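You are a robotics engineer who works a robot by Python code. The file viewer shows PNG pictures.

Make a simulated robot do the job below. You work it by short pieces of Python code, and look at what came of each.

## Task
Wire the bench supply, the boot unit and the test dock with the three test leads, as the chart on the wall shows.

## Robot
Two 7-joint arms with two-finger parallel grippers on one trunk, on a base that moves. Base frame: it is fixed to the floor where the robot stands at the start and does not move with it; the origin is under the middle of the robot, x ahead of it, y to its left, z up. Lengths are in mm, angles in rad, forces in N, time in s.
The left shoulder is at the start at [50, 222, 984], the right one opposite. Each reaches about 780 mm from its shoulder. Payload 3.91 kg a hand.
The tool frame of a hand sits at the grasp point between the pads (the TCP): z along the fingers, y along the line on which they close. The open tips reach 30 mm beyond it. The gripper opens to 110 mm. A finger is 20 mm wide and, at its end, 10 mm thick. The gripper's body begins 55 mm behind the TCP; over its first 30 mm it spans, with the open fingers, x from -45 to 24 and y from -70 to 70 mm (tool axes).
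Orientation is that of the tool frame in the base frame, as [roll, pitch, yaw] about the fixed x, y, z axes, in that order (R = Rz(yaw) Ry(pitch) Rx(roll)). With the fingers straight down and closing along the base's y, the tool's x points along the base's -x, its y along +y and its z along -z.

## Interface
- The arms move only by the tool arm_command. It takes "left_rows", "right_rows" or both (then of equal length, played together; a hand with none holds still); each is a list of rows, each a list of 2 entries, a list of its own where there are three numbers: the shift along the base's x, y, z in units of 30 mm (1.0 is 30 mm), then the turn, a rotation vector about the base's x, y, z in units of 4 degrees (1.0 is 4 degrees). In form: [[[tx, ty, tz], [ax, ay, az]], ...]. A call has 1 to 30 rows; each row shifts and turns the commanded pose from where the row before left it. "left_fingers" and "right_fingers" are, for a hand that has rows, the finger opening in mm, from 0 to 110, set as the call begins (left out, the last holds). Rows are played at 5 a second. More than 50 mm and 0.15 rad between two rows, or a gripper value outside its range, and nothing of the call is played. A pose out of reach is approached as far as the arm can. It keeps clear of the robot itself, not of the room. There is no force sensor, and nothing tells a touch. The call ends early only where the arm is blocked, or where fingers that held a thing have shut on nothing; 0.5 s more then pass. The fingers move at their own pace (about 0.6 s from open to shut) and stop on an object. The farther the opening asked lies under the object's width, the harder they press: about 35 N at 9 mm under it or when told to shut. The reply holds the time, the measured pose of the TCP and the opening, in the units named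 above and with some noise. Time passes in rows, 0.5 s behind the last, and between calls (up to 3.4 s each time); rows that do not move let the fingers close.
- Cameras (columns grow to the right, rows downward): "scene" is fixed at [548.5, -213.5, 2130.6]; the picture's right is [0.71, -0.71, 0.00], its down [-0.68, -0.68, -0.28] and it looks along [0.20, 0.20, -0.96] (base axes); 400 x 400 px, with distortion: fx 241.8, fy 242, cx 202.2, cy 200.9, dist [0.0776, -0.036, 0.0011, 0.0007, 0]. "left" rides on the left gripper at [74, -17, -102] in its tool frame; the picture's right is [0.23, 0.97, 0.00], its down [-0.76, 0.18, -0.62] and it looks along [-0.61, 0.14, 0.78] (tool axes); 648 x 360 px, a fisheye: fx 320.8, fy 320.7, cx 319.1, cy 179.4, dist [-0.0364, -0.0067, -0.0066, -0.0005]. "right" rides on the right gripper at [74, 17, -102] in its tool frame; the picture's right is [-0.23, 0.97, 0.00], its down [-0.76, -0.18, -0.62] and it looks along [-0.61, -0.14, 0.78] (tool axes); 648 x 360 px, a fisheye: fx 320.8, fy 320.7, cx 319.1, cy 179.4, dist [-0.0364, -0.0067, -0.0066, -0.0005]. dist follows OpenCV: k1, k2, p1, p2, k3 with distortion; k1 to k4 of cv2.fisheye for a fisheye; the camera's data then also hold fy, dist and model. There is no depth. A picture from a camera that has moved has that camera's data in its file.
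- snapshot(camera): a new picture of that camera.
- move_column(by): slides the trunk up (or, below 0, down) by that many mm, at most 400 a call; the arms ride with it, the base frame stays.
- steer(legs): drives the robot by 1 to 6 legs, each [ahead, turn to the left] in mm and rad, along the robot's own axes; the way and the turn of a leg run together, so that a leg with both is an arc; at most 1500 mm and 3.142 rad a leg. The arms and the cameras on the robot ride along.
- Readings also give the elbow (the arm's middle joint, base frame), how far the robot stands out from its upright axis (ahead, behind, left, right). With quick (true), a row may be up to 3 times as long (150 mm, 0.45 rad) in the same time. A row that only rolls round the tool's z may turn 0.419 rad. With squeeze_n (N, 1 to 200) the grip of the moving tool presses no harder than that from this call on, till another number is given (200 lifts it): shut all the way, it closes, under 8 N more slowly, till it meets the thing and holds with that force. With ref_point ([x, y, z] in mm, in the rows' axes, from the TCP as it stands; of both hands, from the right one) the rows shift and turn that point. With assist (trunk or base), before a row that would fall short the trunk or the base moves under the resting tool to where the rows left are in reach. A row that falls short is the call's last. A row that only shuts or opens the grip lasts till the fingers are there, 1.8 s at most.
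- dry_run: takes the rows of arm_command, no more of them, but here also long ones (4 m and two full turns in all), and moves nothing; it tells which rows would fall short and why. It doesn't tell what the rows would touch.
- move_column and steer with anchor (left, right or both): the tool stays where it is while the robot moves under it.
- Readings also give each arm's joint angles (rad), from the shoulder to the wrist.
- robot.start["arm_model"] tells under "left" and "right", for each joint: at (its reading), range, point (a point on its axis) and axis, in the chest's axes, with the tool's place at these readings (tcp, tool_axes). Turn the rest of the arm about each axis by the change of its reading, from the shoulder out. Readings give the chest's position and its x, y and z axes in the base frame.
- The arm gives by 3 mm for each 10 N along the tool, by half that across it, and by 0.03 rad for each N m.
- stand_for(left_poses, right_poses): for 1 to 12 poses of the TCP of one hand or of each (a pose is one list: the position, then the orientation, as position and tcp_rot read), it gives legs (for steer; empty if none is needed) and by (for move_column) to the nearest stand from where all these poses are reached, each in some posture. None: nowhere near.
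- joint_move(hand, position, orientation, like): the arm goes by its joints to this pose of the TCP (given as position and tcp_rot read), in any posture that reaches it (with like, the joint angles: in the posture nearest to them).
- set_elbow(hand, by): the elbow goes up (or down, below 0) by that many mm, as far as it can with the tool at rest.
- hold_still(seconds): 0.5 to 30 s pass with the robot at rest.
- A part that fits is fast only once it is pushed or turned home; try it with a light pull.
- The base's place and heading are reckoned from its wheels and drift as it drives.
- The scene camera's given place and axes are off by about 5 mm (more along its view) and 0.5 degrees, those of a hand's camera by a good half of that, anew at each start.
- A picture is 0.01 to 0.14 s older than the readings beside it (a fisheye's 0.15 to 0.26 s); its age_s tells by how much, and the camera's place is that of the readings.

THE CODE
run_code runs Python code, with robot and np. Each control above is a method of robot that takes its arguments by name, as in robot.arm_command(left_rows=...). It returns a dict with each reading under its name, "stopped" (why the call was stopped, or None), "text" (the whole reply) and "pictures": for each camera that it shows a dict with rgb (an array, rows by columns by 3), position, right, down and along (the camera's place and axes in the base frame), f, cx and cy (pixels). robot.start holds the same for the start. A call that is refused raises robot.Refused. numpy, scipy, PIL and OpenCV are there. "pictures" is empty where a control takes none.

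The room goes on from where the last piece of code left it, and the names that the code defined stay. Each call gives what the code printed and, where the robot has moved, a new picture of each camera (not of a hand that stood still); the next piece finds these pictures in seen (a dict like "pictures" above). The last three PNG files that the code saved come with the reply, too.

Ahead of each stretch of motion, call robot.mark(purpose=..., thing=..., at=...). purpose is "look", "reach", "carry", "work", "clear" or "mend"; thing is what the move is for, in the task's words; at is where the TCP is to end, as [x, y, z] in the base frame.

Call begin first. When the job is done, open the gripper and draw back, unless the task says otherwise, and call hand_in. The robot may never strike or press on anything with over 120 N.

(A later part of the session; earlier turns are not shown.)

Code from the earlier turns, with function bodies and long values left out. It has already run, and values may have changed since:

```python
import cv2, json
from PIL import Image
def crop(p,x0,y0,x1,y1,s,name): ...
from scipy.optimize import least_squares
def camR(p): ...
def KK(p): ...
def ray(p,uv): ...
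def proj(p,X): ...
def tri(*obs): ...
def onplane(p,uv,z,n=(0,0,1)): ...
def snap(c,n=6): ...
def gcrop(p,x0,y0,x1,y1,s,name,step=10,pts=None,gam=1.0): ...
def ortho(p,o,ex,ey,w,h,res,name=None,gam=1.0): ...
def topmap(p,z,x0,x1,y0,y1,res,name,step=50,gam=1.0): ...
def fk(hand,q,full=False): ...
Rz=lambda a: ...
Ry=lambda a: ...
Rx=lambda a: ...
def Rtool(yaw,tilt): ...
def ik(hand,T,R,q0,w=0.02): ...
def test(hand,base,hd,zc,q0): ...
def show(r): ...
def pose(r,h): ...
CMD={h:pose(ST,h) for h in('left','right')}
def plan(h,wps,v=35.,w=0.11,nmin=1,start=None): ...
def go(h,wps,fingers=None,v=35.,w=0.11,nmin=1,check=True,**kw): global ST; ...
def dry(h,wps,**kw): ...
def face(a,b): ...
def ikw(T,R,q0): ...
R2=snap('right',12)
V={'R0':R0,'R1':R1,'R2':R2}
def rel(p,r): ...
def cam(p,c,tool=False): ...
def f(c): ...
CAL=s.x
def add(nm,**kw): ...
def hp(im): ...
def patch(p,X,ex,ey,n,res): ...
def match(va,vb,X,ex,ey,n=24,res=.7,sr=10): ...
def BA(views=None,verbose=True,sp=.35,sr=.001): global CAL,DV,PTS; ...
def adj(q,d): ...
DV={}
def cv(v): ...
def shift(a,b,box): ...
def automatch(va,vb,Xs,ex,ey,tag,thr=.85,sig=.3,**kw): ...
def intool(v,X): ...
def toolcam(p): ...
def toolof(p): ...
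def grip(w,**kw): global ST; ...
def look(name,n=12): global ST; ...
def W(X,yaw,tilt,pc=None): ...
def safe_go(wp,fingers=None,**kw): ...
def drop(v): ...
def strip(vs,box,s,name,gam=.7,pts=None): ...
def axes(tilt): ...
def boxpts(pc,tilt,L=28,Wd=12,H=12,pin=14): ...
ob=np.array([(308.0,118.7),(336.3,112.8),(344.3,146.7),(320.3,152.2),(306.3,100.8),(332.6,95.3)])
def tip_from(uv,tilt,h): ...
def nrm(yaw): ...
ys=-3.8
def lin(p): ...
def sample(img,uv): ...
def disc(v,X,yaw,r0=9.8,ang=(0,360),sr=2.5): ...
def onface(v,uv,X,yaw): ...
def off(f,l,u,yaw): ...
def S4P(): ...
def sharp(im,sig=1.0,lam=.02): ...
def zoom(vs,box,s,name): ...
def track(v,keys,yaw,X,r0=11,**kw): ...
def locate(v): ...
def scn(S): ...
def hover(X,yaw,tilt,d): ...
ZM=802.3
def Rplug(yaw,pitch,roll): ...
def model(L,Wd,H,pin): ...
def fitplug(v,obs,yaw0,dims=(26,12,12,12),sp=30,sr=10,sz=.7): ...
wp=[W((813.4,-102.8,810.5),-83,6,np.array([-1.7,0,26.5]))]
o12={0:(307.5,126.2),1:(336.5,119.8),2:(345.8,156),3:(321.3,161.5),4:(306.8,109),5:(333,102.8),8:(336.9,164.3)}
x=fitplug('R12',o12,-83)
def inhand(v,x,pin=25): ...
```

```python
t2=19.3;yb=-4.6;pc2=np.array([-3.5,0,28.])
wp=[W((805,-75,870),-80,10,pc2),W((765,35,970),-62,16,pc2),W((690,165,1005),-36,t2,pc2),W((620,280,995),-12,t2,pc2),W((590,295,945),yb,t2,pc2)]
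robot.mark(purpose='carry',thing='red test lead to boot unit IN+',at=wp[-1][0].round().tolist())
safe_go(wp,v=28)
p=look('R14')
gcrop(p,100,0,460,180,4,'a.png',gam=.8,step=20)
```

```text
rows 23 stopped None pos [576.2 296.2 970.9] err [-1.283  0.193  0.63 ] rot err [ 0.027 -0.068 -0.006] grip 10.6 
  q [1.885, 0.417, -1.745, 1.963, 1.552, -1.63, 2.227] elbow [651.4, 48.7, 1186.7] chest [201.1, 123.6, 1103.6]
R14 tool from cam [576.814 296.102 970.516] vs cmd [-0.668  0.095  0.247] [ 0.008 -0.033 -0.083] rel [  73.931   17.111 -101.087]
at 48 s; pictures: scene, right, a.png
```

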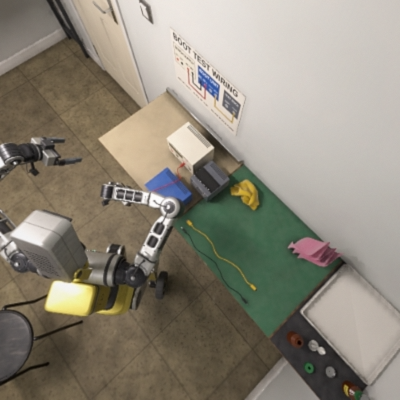

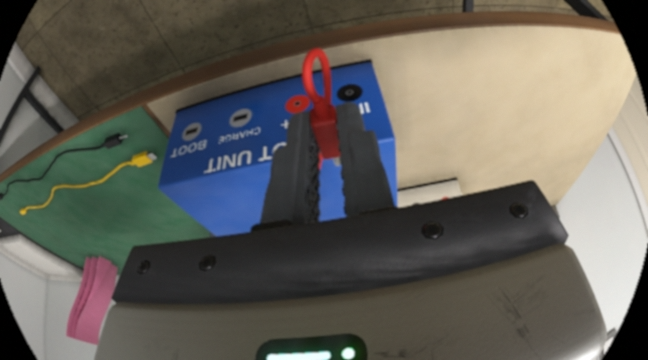

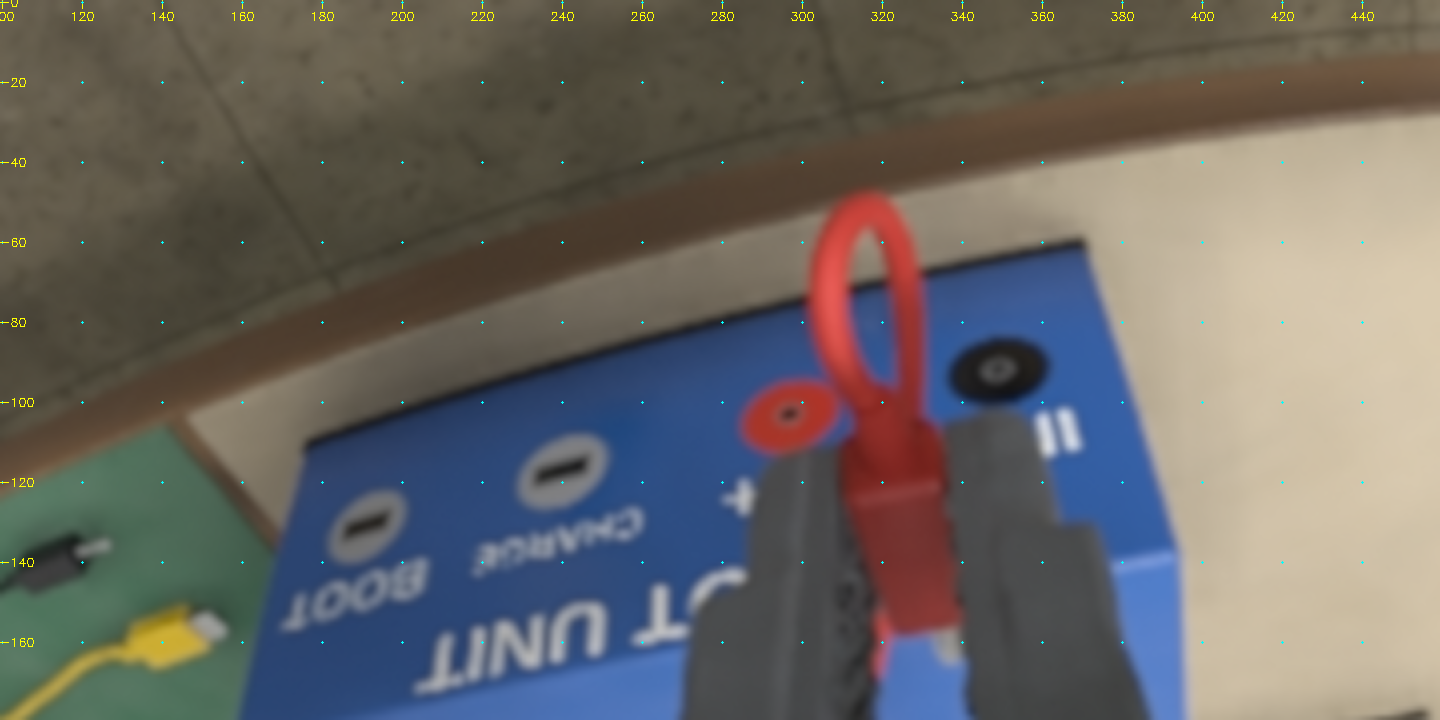

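```python
S=snap('scene',10);topmap(scn(S),900,520,960,50,450,.5,'a.png')
uvs=dict(bBOOT=(191.3,131),bCH=(240,117.3),bINp=(297,103.3),bINm=(349,92))
B={k:onplane(cv('R14'),uv,842) for k,uv in uvs.items()}
for k in B:
    uv=disc('R14',B[k],yb,r0=11,**({'ang':(150,400)} if k=='bINp' else {}));add(k,R14=(*uv,.2));B[k]=onplane(cv('R14'),uv,842)
print(B);face(B['bBOOT'],B['bINm'])
print(onplane(cv('R14'),(176,112.5),805),onplane(cv('R14'),(370.7,61.5),805))
zoom(['R13','R14'],(300,95,350,172),7,'b.png')
```

```text
R14 disc r 10.74 mad 0.06 [191.26  131.103]
R14 disc r 10.77 mad 0.11 [240.112 117.322]
R14 disc r 10.48 mad 0.04 [296.821 103.324]
R14 disc r 11.38 mad 0.06 [349.134  92.148]
{'bBOOT': array([651.461, 149.875, 842.   ]), 'bCH': array([655.18 , 202.982, 842.   ]), 'bINp': array([659.023, 256.613, 842.   ]), 'bINm': array([662.317, 302.715, 842.   ])}
yaw -4.062778432743411
[650.355 120.922 805.   ] [664.495 328.535 805.   ]
at 48 s; pictures: a.png, b.png
```

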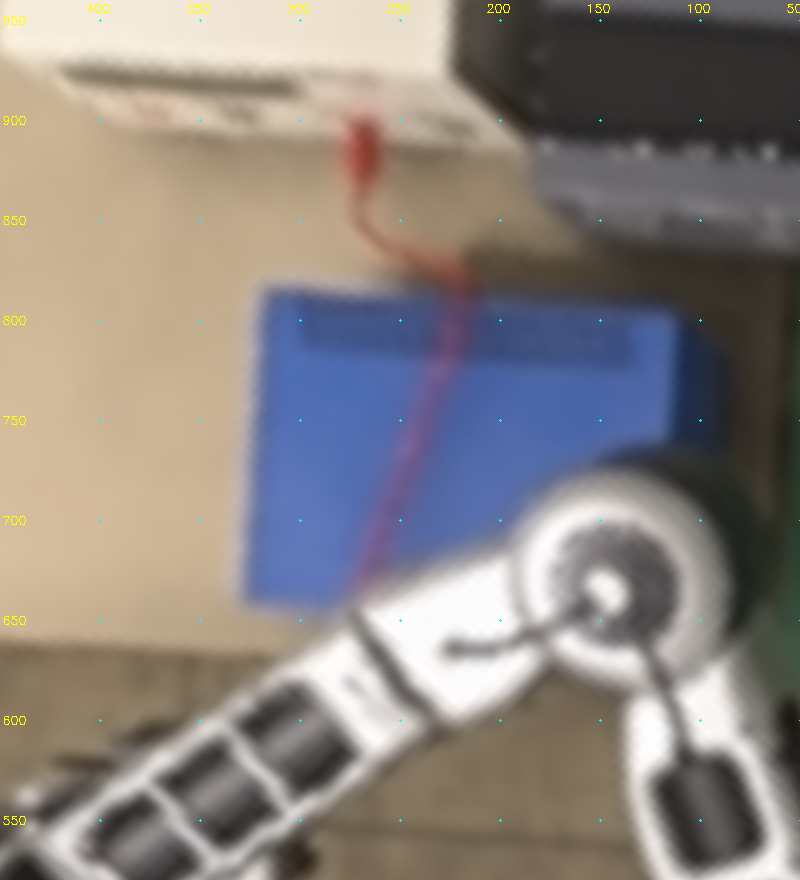

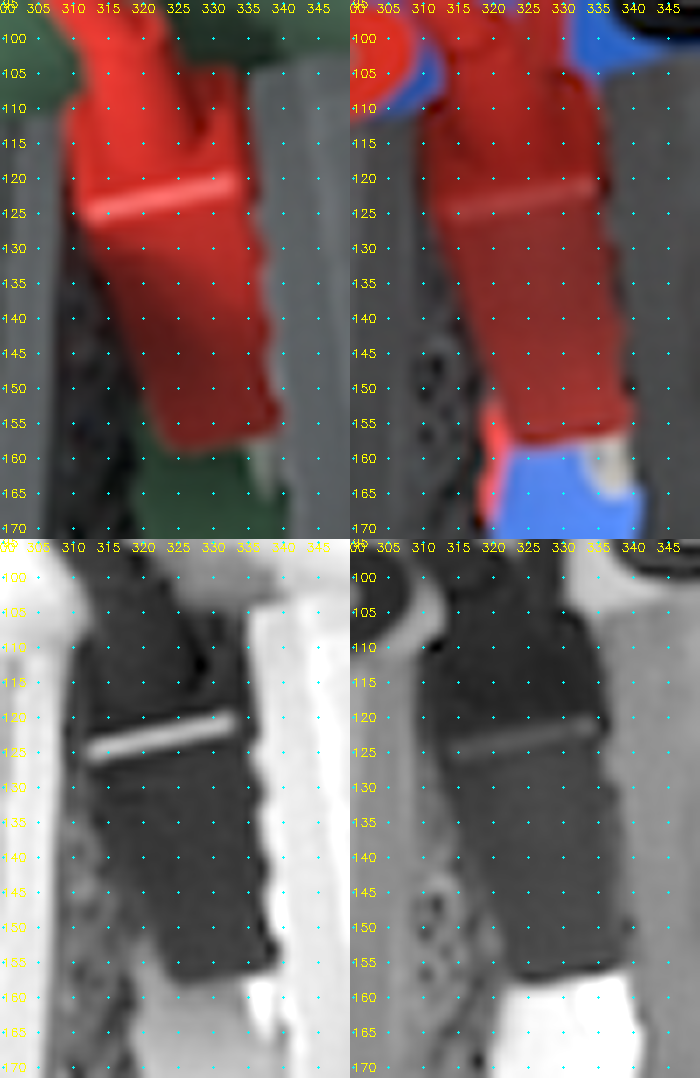

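```python
tc=cam(R2,CAL,True)
def tip_at(uv,guess): 
    tc=cam(R2,CAL,True);return tc['position']+ray(tc,uv)*np.linalg.norm(np.array(guess)-tc['position'])
TIP=tip_at((337.5,163.6),(-27.8,0,35.7));print(TIP);t2=19.8;yb=-4.1;A_=np.array(axes(t2));sk=B['bINp']
wp=[W(sk-nrm(yb)*52+[0,42,45],yb,t2,TIP),W(sk-nrm(yb)*42+[0,22,10],yb,t2,TIP),W(sk-nrm(yb)*26+[0,0,1],yb,t2,TIP),W(sk-nrm(yb)*10,yb,t2,TIP)]
robot.mark(purpose='carry',thing='red test lead to boot unit IN+',at=wp[-1][0].round().tolist())
safe_go(wp,v=15)
p=look('R15')
gcrop(p,100,60,460,240,4,'a.png',gam=.8,step=20);zoom(['R14','R15'],(315,145,355,190),11,'b.png')
```

```text
[-27.632  -0.069  35.814]
rows 12 stopped None pos [611.  259.4 866.1] err [-0.022 -0.723 -0.237] rot err [-0.025  0.092 -0.128] grip 10.6 
  q [1.721, 0.543, -1.943, 2.028, 1.276, -1.457, 2.229] elbow [667.9, 19.1, 1136.2] chest [201.1, 123.6, 1103.7]
R15 tool from cam [610.901 259.975 866.417] vs cmd [-0.121 -0.148  0.08 ] [-0.102  0.066 -0.117] rel [  72.963   17.855 -104.117]
at 51 s; pictures: scene, right, a.png, b.png
```

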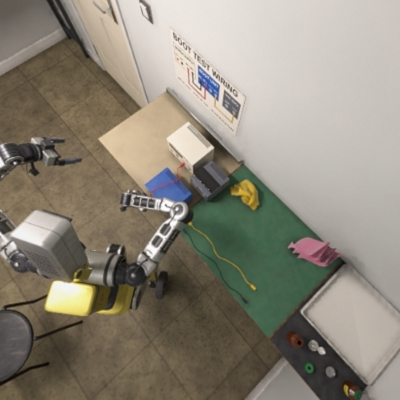

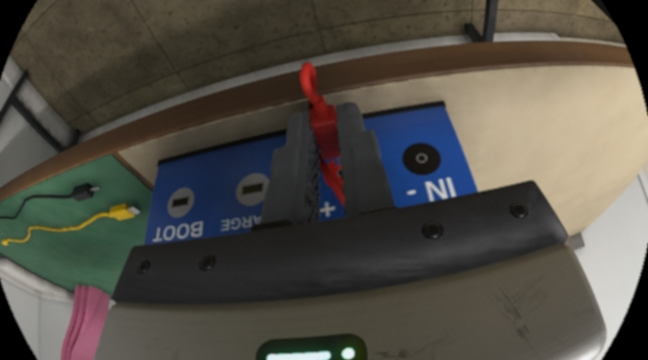

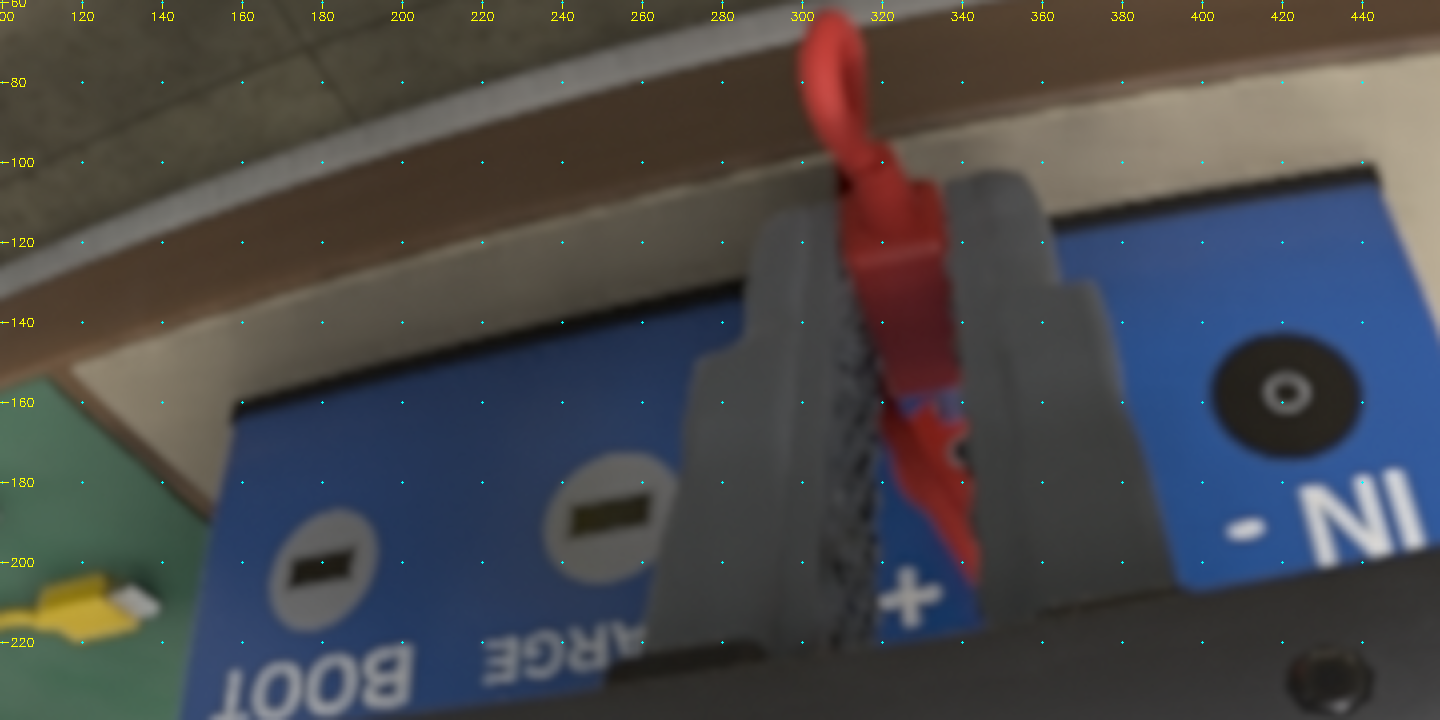

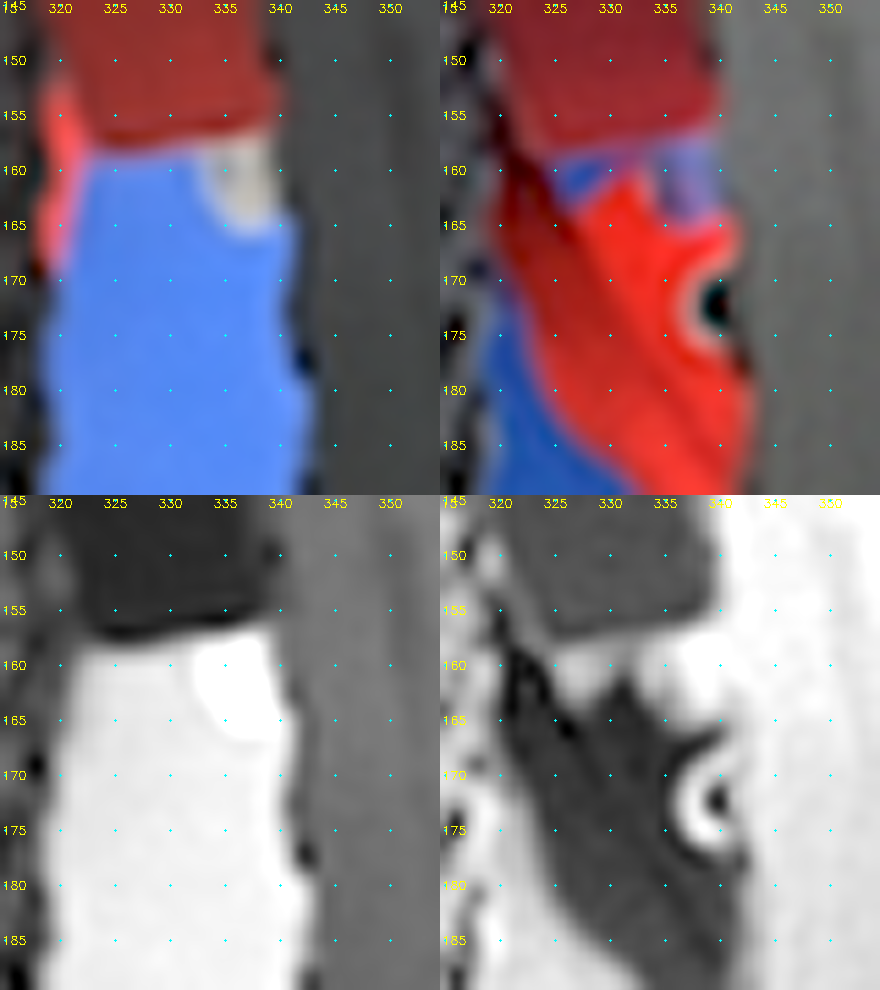

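```python
for k,uv,ang in(('bBOOT',(180.3,202),(0,360)),('bCH',(252.5,189),(-110,110)),('bINm',(421,158.3),(0,360))): add(k,R15=(*disc('R15',onface('R15',uv,sk,yb),yb,r0=11,ang=ang),.2))
add('bINp',R15=(340.9,172.6,.6));add('bbr',R14=(176,112.7),R15=(157.5,165));add('bbl',R14=(370.9,61.5),R15=(444.5,104.6))
drop('R9');drop('R10')
BA(sp=.6,sr=.0015,verbose=False)
for k in('bBOOT','bCH','bINp','bINm','bbr','bbl'): print(k,PTS[k],A_@(intool('R15',PTS[k])-TIP))
back=CMD['right']
wp=[W((600,262,880),yb,t2,pc2),W((582,250,922),yb,t2,pc2),W((576,192,928),yb,t2,pc2),W((588,210,882),yb,t2,pc2),W((606,250,849),yb,t2,pc2),back]
robot.mark(purpose='mend',thing='red test lead, clear of IN+',at=back[0].round().tolist())
safe_go(wp,v=18)
p=look('R16')
gcrop(p,100,60,460,240,4,'a.png',gam=.8,step=20);zoom(['R15','R16'],(315,145,355,190),11,'b.png')
S=snap('scene',10);topmap(scn(S),900,520,960,50,450,.5,'c.png');
```

```text
R15 disc r 10.95 mad 0.03 [180.057 201.863]
R15 disc r 10.96 mad 0.05 [252.281 188.603]
R15 disc r 11.38 mad 0.04 [421.206 158.009]
CAL [-0.175 -3.211 -1.312] [ 0.161 -0.067 -0.15 ] sd [0.382 0.377 0.58 ] [0.123 0.136 0.111] dz -0.033508173345208656 rms 0.5460753966782224
bBOOT [650.942 150.284 842.052] [   9.682 -106.246   -0.315]
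bCH [654.464 203.407 842.244] [  9.284 -53.008  -0.026]
bINp [658.39  256.812 842.165] [ 9.268  0.541 -0.007]
bINm [661.609 302.895 842.21 ] [ 9.085 46.736  0.123]
bbr [649.797 120.7   804.921] [  10.743 -135.766  -37.5  ]
bbl [663.783 328.985 805.093] [  9.358  72.983 -36.946]
rows 18 stopped None pos [609.2 258.1 867.3] err [-1.822 -2.023  0.963] rot err [0.034 0.031 0.01 ] grip 10.6 
  q [1.705, 0.548, -1.923, 2.03, 1.267, -1.473, 2.225] elbow [665.9, 15.2, 1133.2] chest [201.2, 124.1, 1104.0]
R16 tool from cam [610.065 259.165 867.021] vs cmd [-0.957 -0.958  0.684] [-0.071  0.001 -0.007] rel [  72.272   18.862 -102.576]
at 56 s; pictures: scene, a.png, b.png, c.png
```

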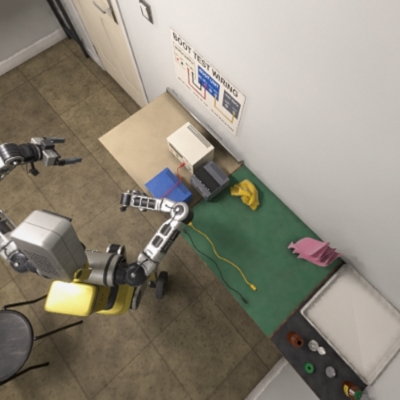

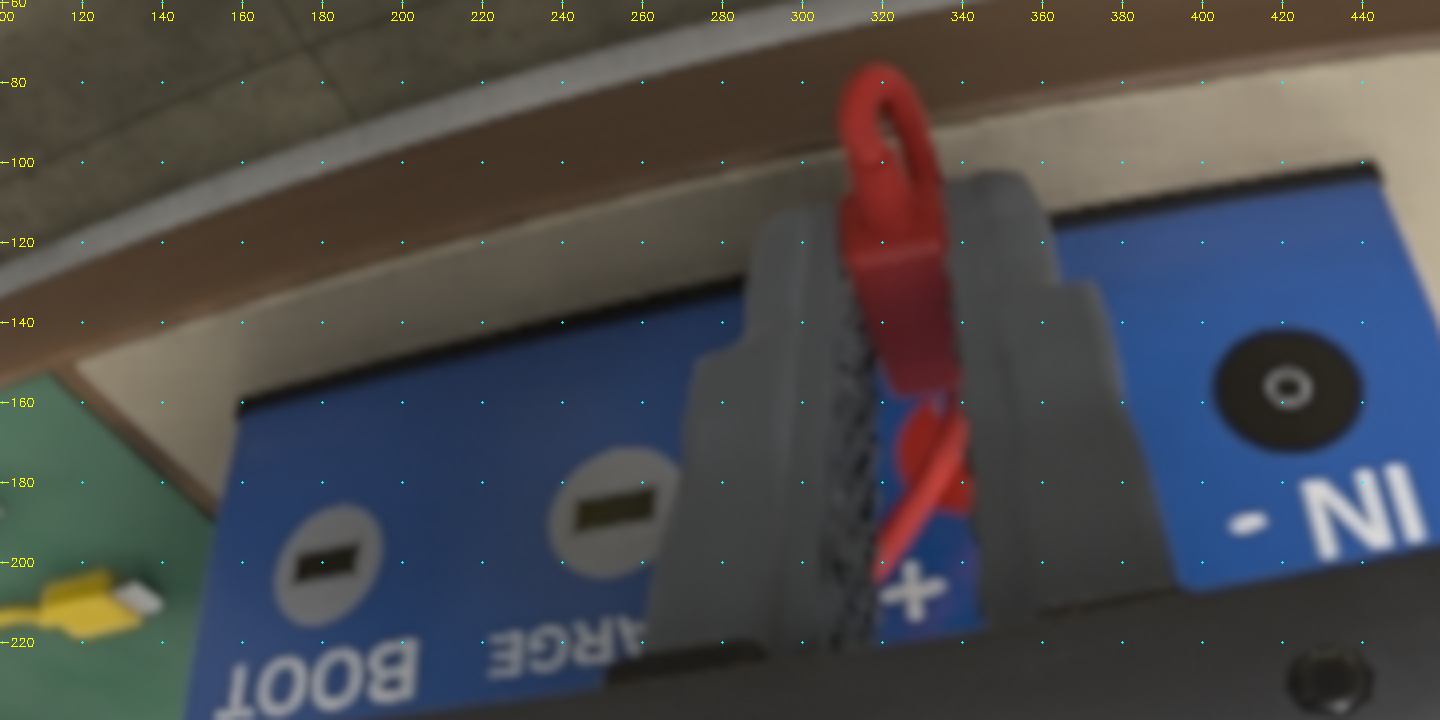

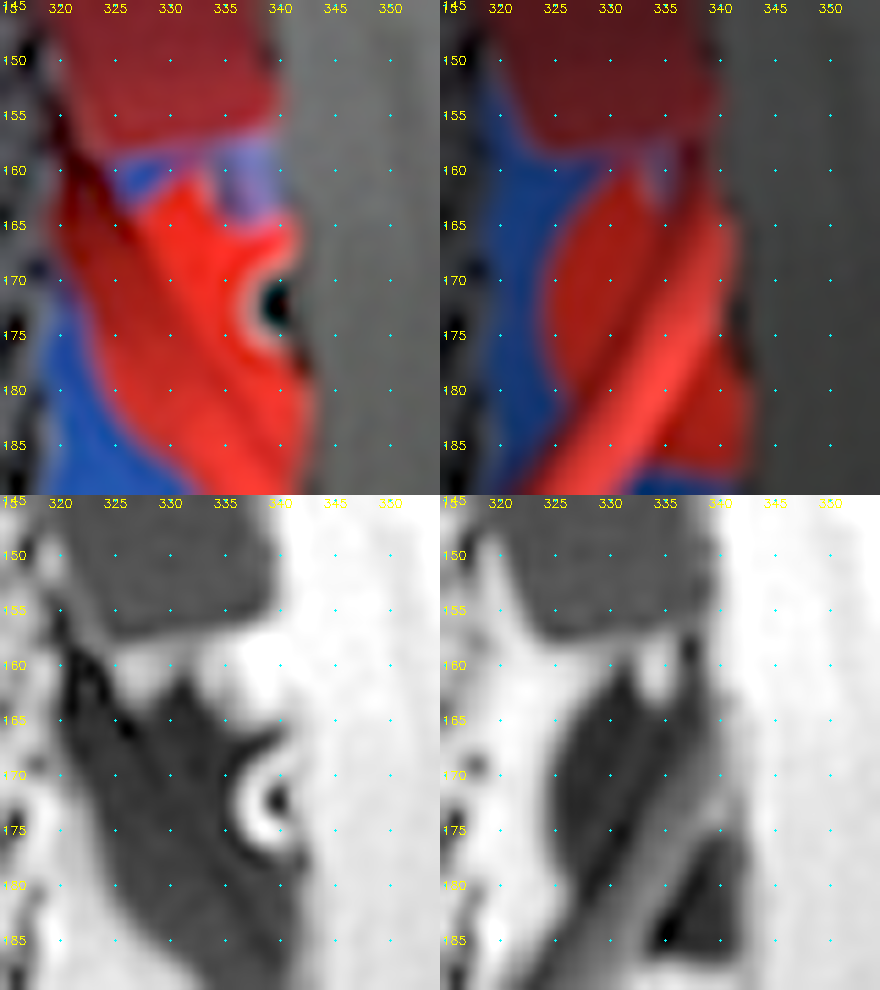

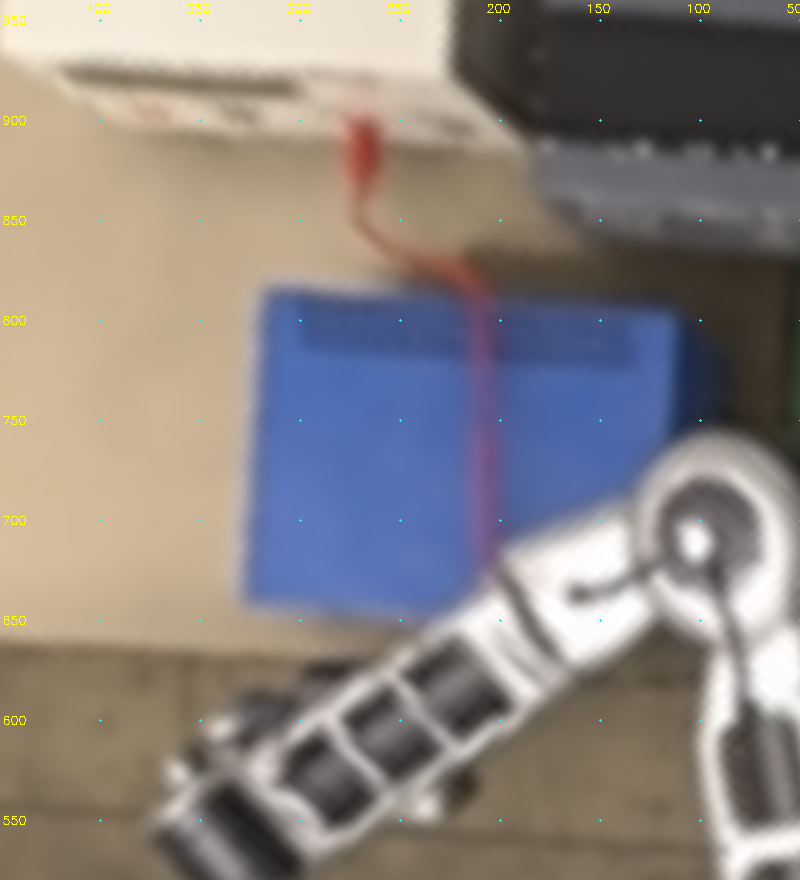

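```python
wp=[W((622,252,872),-14,t2,pc2),W((602,244,914),-28,t2,pc2),W((596,262,920),yb,t2,pc2)]
robot.mark(purpose='mend',thing='red test lead, off the pin',at=wp[-1][0].round().tolist())
safe_go(wp,v=16,w=.1)
p=look('R17')
gcrop(p,160,30,460,240,4,'a.png',gam=.8,step=20)
```

```text
rows 12 stopped None pos [582.  262.9 946.5] err [-1.255 -0.014  1.341] rot err [0.038 0.088 0.067] grip 10.6 
  q [1.85, 0.522, -1.787, 2.091, 1.475, -1.602, 2.25] elbow [660.0, 20.4, 1173.5] chest [201.2, 124.1, 1104.2]
R17 tool from cam [582.729 263.388 946.006] vs cmd [-0.526  0.475  0.847] [-0.068  0.091 -0.055] rel [  72.356   18.856 -102.709]
at 59 s; pictures: scene, right, a.png
```

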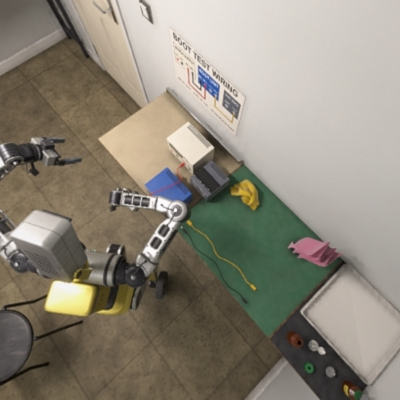

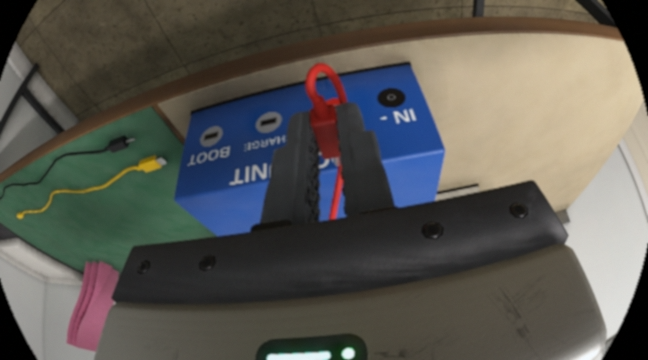

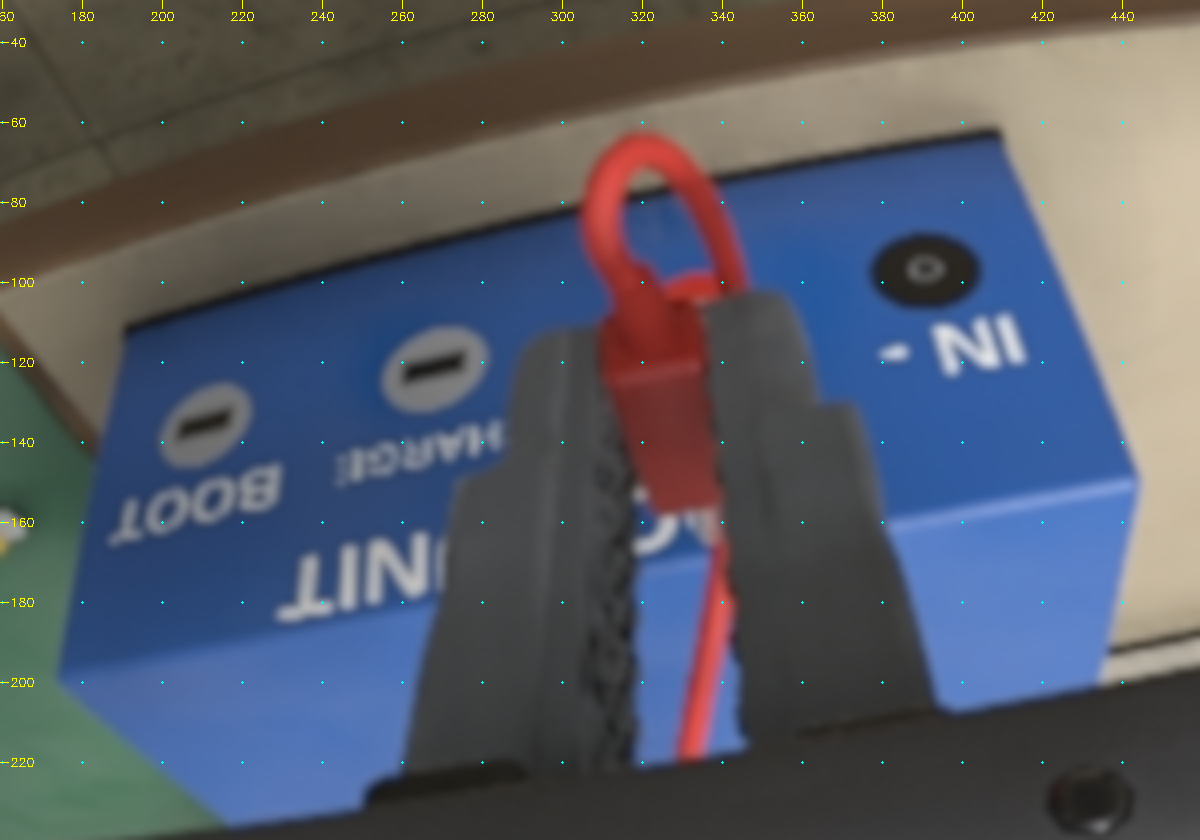

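```python
sk=PTS['bINp'];yb=-4.0
wp=[W((603,238,915),28,t2,pc2),W(sk-nrm(yb)*24+[0,-2,28],36,t2,TIP),W(sk-nrm(yb)*15,32,t2,TIP),W(sk-nrm(yb)*8,yb,t2,TIP)]
robot.mark(purpose='carry',thing='red test lead to boot unit IN+',at=wp[-1][0].round().tolist())
safe_go(wp,v=16,w=.11)
p=look('R18')
gcrop(p,100,50,460,240,4,'a.png',gam=.8,step=20);zoom(['R15','R18'],(315,145,355,190),11,'b.png')
```

```text
rows 18 stopped None pos [611.8 260.3 867.1] err [-0.578  0.201  0.598] rot err [0.046 0.202 0.139] grip 10.6 
  q [1.635, 0.571, -1.848, 2.026, 1.227, -1.527, 2.194] elbow [668.1, 8.0, 1115.0] chest [201.2, 124.1, 1104.4]
R18 tool from cam [612.163 260.168 867.211] vs cmd [-0.215  0.069  0.709] [-0.003  0.059  0.054] rel [  71.433   15.65  -104.208]
at 64 s; pictures: scene, right, a.png, b.png
```

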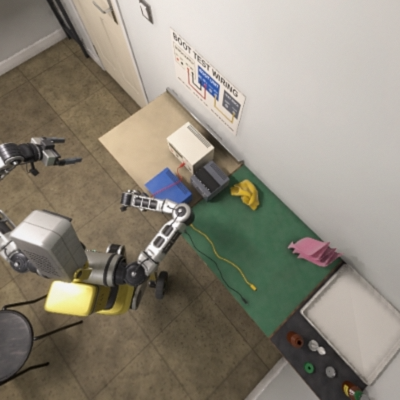

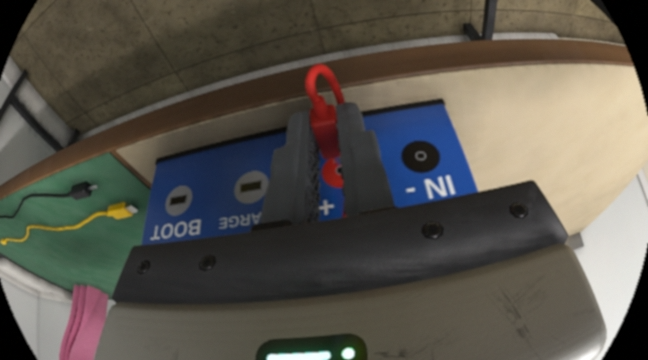

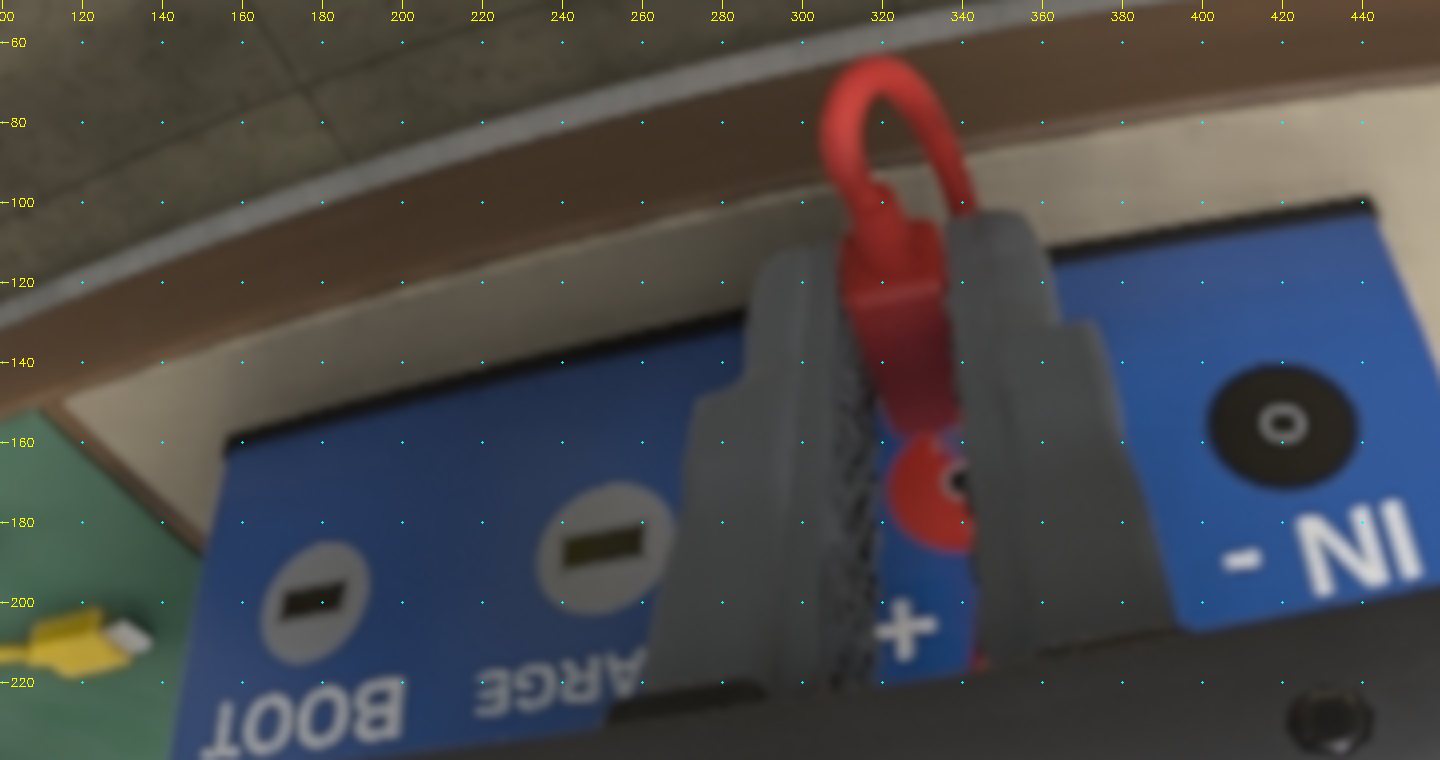

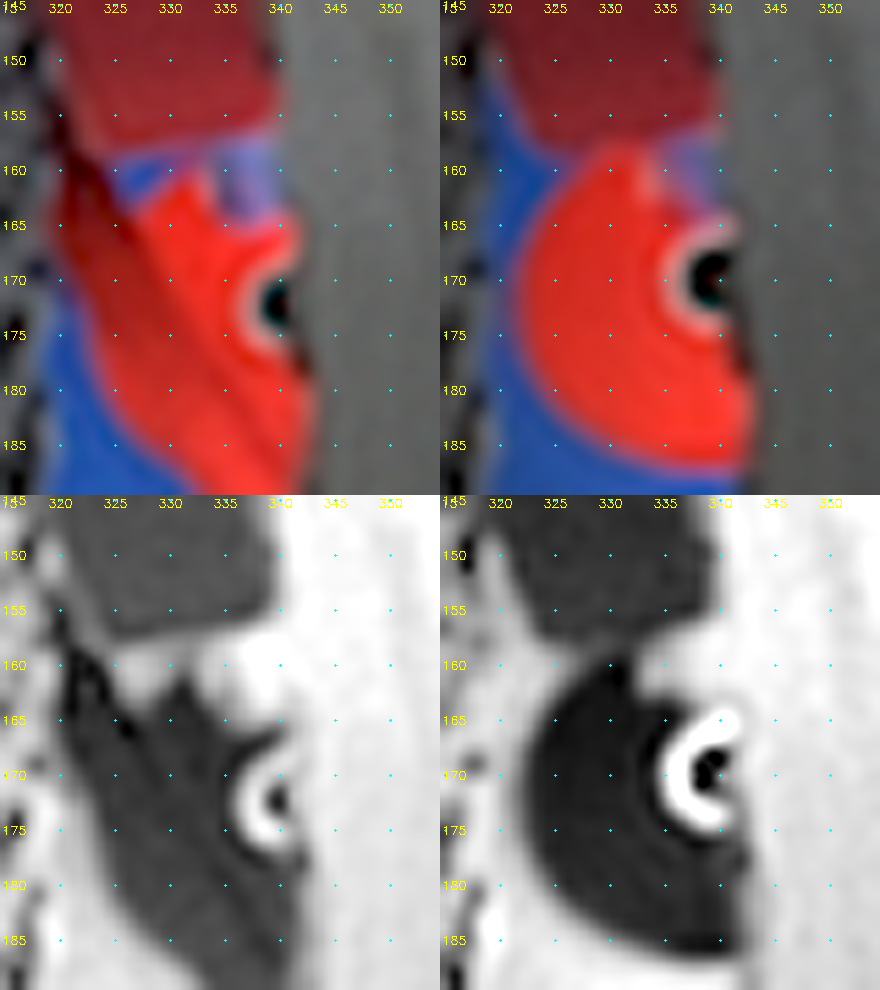

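```python
def trackB(v,spec):
    DV.pop(v,None)
    for it in range(2):
        for k,ang in spec:
            import io,contextlib
            with contextlib.redirect_stdout(io.StringIO()): uv=disc(v,PTS[k],YAW[k[0]],r0=11,sr=4 if it==0 else 2,ang=ang)
            add(k,**{v:(*uv,.2 if ang[1]-ang[0]>300 else .4)})
        locate(v)
YAW={'b':yb,'s':ys,'d':-5.3}
SPB=[('bBOOT',(0,360)),('bCH',(-110,110)),('bINm',(0,360))]
trackB('R18',SPB);print(A_@(intool('R18',PTS['bINp'])-TIP),proj(cv('R18'),PTS['bINp']))
S=snap('scene',10);topmap(scn(S),900,520,960,50,450,.5,'c.png');
```

```text
R18 DV [ 0.443 -0.279  0.05 ] [ 0.019 -0.002 -0.005] res 0.4
R18 DV [ 0.477 -0.266  0.037] [ 0.019 -0.002 -0.006] res 0.3
[ 7.75   0.124 -0.696] [339.889 170.11 ]
at 64 s; pictures: c.png
```

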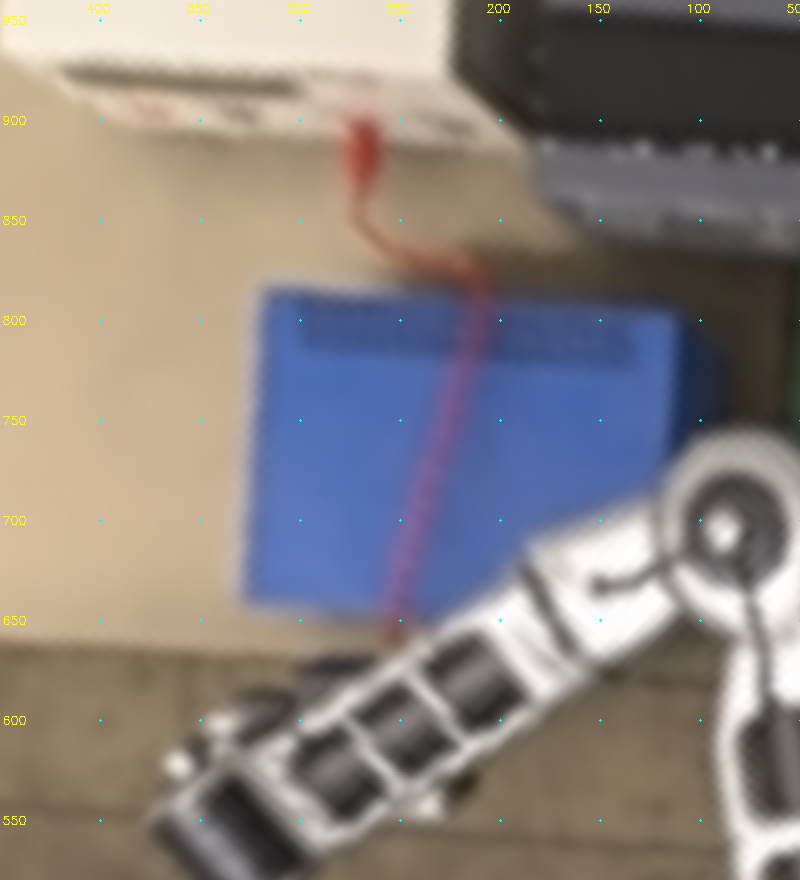

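```python
robot.mark(purpose='work',thing='red test lead into boot unit IN+',at=off(20,0,-.7,yb)[0].round().tolist())
c0=CMD['right'][0].copy()
go('right',[off(5,.1,-.7,yb),off(12,.1,-.8,yb)],v=3.5)
p=look('R19');trackB('R19',SPB);print(A_@(intool('R19',PTS['bINp'])-TIP),proj(cv('R19'),PTS['bINp']))
zoom(['R18','R19'],(315,145,355,190),11,'b.png')
```

```text
rows 6 stopped None pos [622.3 258.9 867.1] err [-2.056 -0.462  1.398] rot err [0.034 0.031 0.311] grip 10.6 
  q [1.635, 0.588, -1.847, 2.005, 1.225, -1.513, 2.155] elbow [669.4, 5.1, 1117.2] chest [200.8, 124.2, 1104.4]
R19 tool from cam [623.23  259.486 866.516] vs cmd [-1.126  0.125  0.814] [0.023 0.051 0.316] rel [  72.876   18.631 -102.687]
R19 DV [-0.509  0.177  0.8  ] [ 0.031 -0.003 -0.021] res 0.4
R19 DV [-0.48   0.193  0.787] [ 0.031 -0.003 -0.024] res 0.4
[-2.352 -0.506 -0.763] [335.689 160.211]
at 66 s; pictures: scene, right, b.png
```

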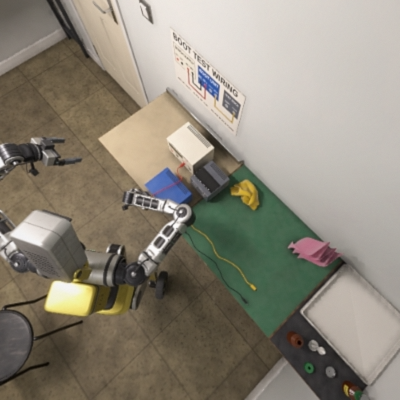

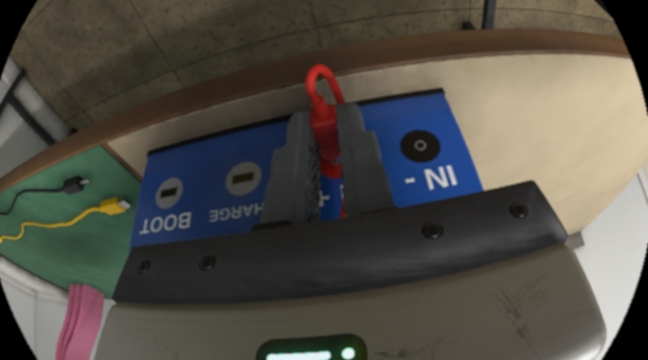

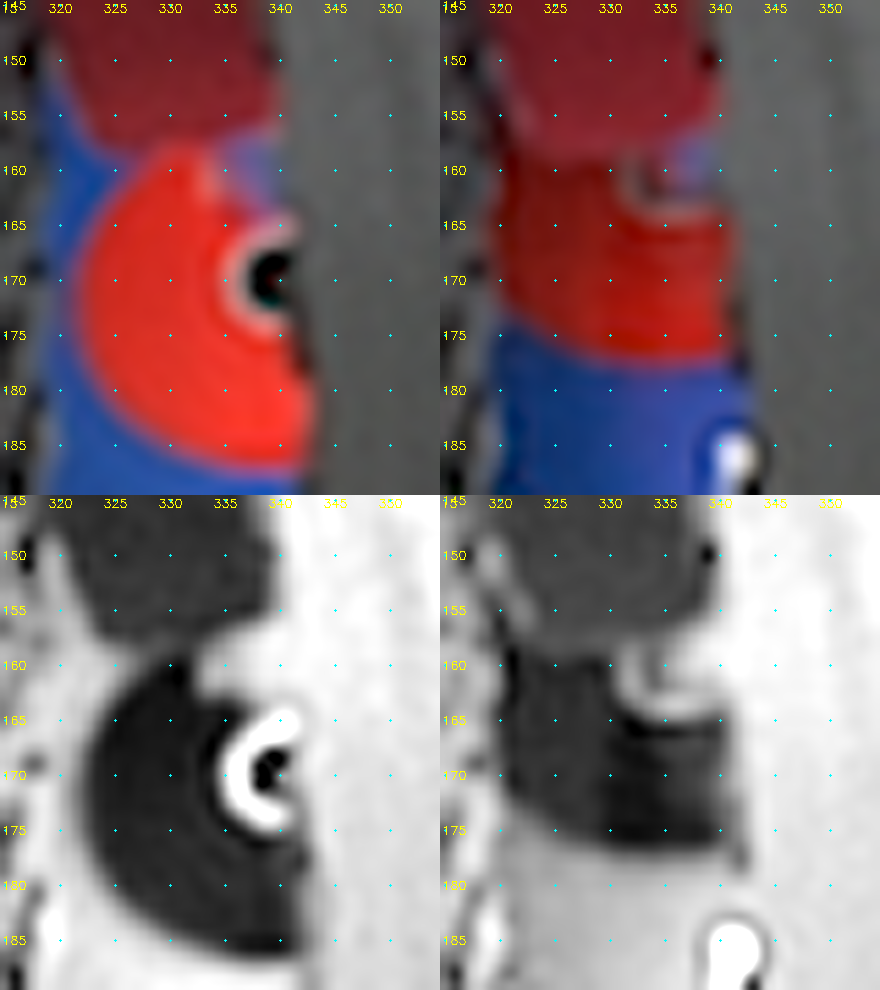

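```python
go('right',[off(12.5,-.3,0,yb)],v=3)
SPB=[('bBOOT',(0,360)),('bCH',(-120,120)),('bINm',(0,360))]
p=look('R20');trackB('R20',SPB);print(A_@(intool('R20',PTS['bINp'])-TIP),proj(cv('R20'),PTS['bINp']))
zoom(['R19','R20'],(300,100,355,190),6,'b.png')
```

```text
rows 7 stopped None pos [631.  258.6 867.6] err [-5.804  0.409  1.898] rot err [0.076 0.66  0.31 ] grip 10.6 
  q [1.641, 0.602, -1.861, 1.979, 1.23, -1.487, 2.121] elbow [668.5, 0.3, 1118.8] chest [199.0, 124.0, 1106.9]
R20 tool from cam [633.502 258.872 867.081] vs cmd [-3.302  0.681  1.379] [0.001 0.593 0.367] rel [  72.753   18.77  -103.669]
R20 DV [-1.434  0.116  0.577] [ 0.031 -0.001 -0.013] res 0.6
R20 DV [-1.414  0.131  0.572] [ 0.029 -0.001 -0.015] res 0.5
[-11.475  -0.45   -0.868] [332.708 150.138]
at 68 s; pictures: scene, right, b.png
```

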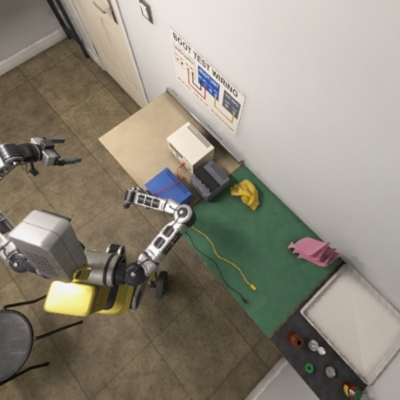

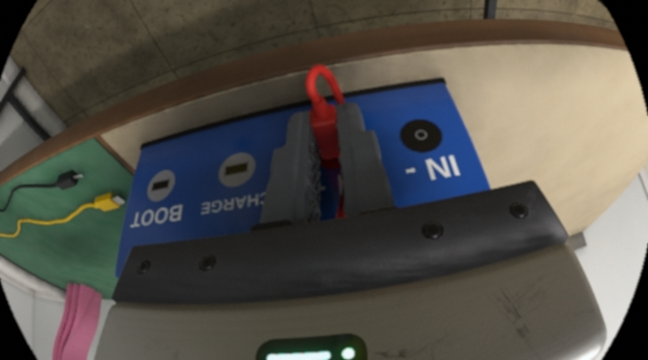

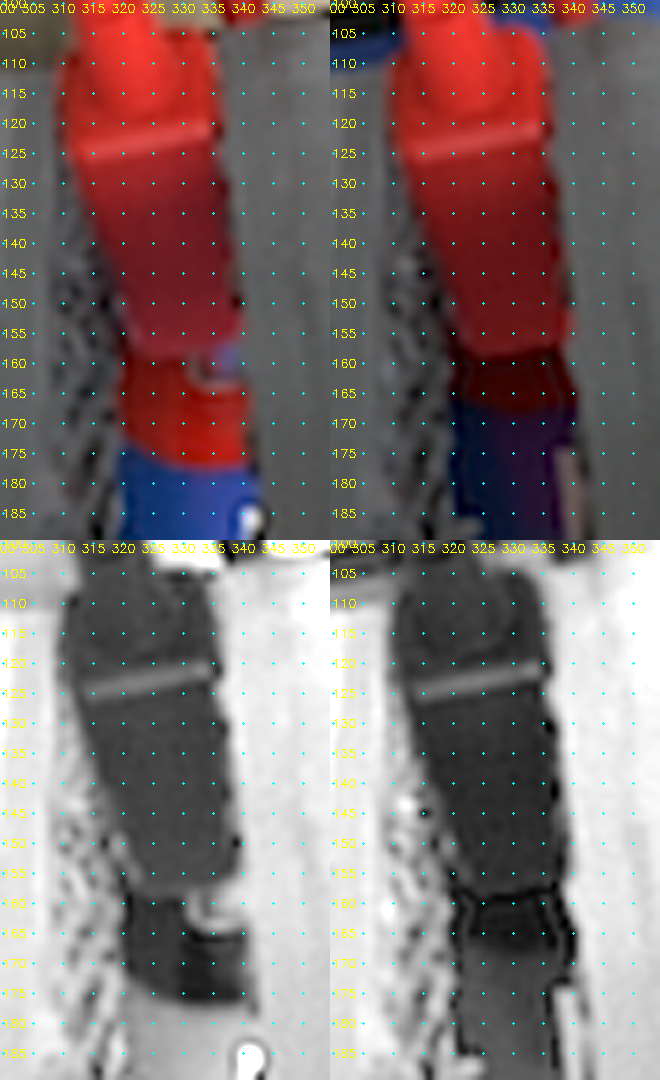

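```python
def faceview(v,X,yaw,name=None,H=6,half=9):
    q=dict(cv(v));q['rgb']=sharp(q['rgb']);n=nrm(yaw);l=nrm(yaw+90)
    im=ortho(q,X+[0,0,H]+n*12+l*half,-l,-n,2*half,50,.06,gam=.6).copy()
    for d in range(-10,38,2):
        y=int((12+d)/.06);cv2.line(im,(0,y),(12,y),(255,255,0),1);cv2.putText(im,str(d),(14,y+4),0,.4,(255,255,0),1);cv2.circle(im,(int(half/.06),y),1,(0,255,255),-1)
    return im
PTS['s4p']=S4P()
SPS=[('s4m',(0,360)),('s12m',(0,360)),('s12p',(0,360))]
trackB('R9',SPS);trackB('R10',SPS)
Image.fromarray(np.hstack([faceview('R9',PTS['s4p'],ys),faceview('R10',PTS['s4p'],ys),faceview('R20',PTS['bINp'],yb)])).save('a.png')
```

```text
R9 DV [-2.218  0.413  0.86 ] [ 0.029 -0.001 -0.018] res 0.7
R9 DV [-2.219  0.413  0.863] [ 0.028 -0.001 -0.017] res 0.7
R10 DV [-0.209  0.099  0.401] [-0.009  0.     0.01 ] res 0.2
R10 DV [-0.209  0.098  0.401] [-0.009  0.     0.01 ] res 0.2
at 68 s; pictures: a.png
```

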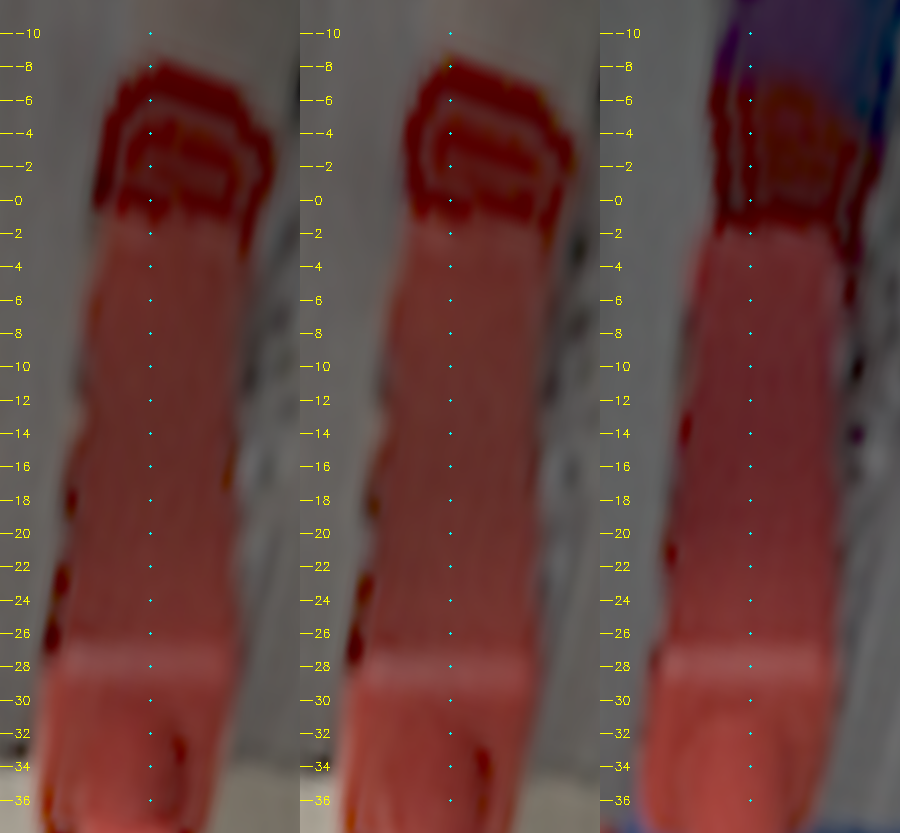

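```python
go('right',[off(-6.3,.3,.6,yb)],v=2.5)
p=look('R21');trackB('R21',SPB);print(A_@(intool('R21',PTS['bINp'])-TIP),proj(cv('R21'),PTS['bINp']))
Image.fromarray(np.hstack([faceview('R20',PTS['bINp'],yb),faceview('R21',PTS['bINp'],yb)])).save('a.png')
topmap(cv('R14'),808,560,760,-140,140,.3,'b.png',20);
```

```text
rows 3 stopped None pos [630.9 258.7 867.3] err [ 0.36  -0.229  0.998] rot err [ 0.084 -0.03   0.044] grip 10.6 
  q [1.641, 0.597, -1.861, 1.986, 1.22, -1.496, 2.136] elbow [667.4, 2.1, 1123.0] chest [201.5, 124.6, 1107.7]
R21 tool from cam [630.828 259.328 866.982] vs cmd [0.288 0.399 0.68 ] [ 0.005 -0.093 -0.023] rel [  72.456   19.016 -103.484]
R21 DV [ 1.049 -0.097  0.195] [ 0.005 -0.002  0.009] res 0.5
R21 DV [ 1.071 -0.09   0.191] [ 0.004 -0.002  0.008] res 0.4
[-11.579  -0.523  -0.717] [332.562 150.281]
at 69 s; pictures: scene, a.png, b.png
```

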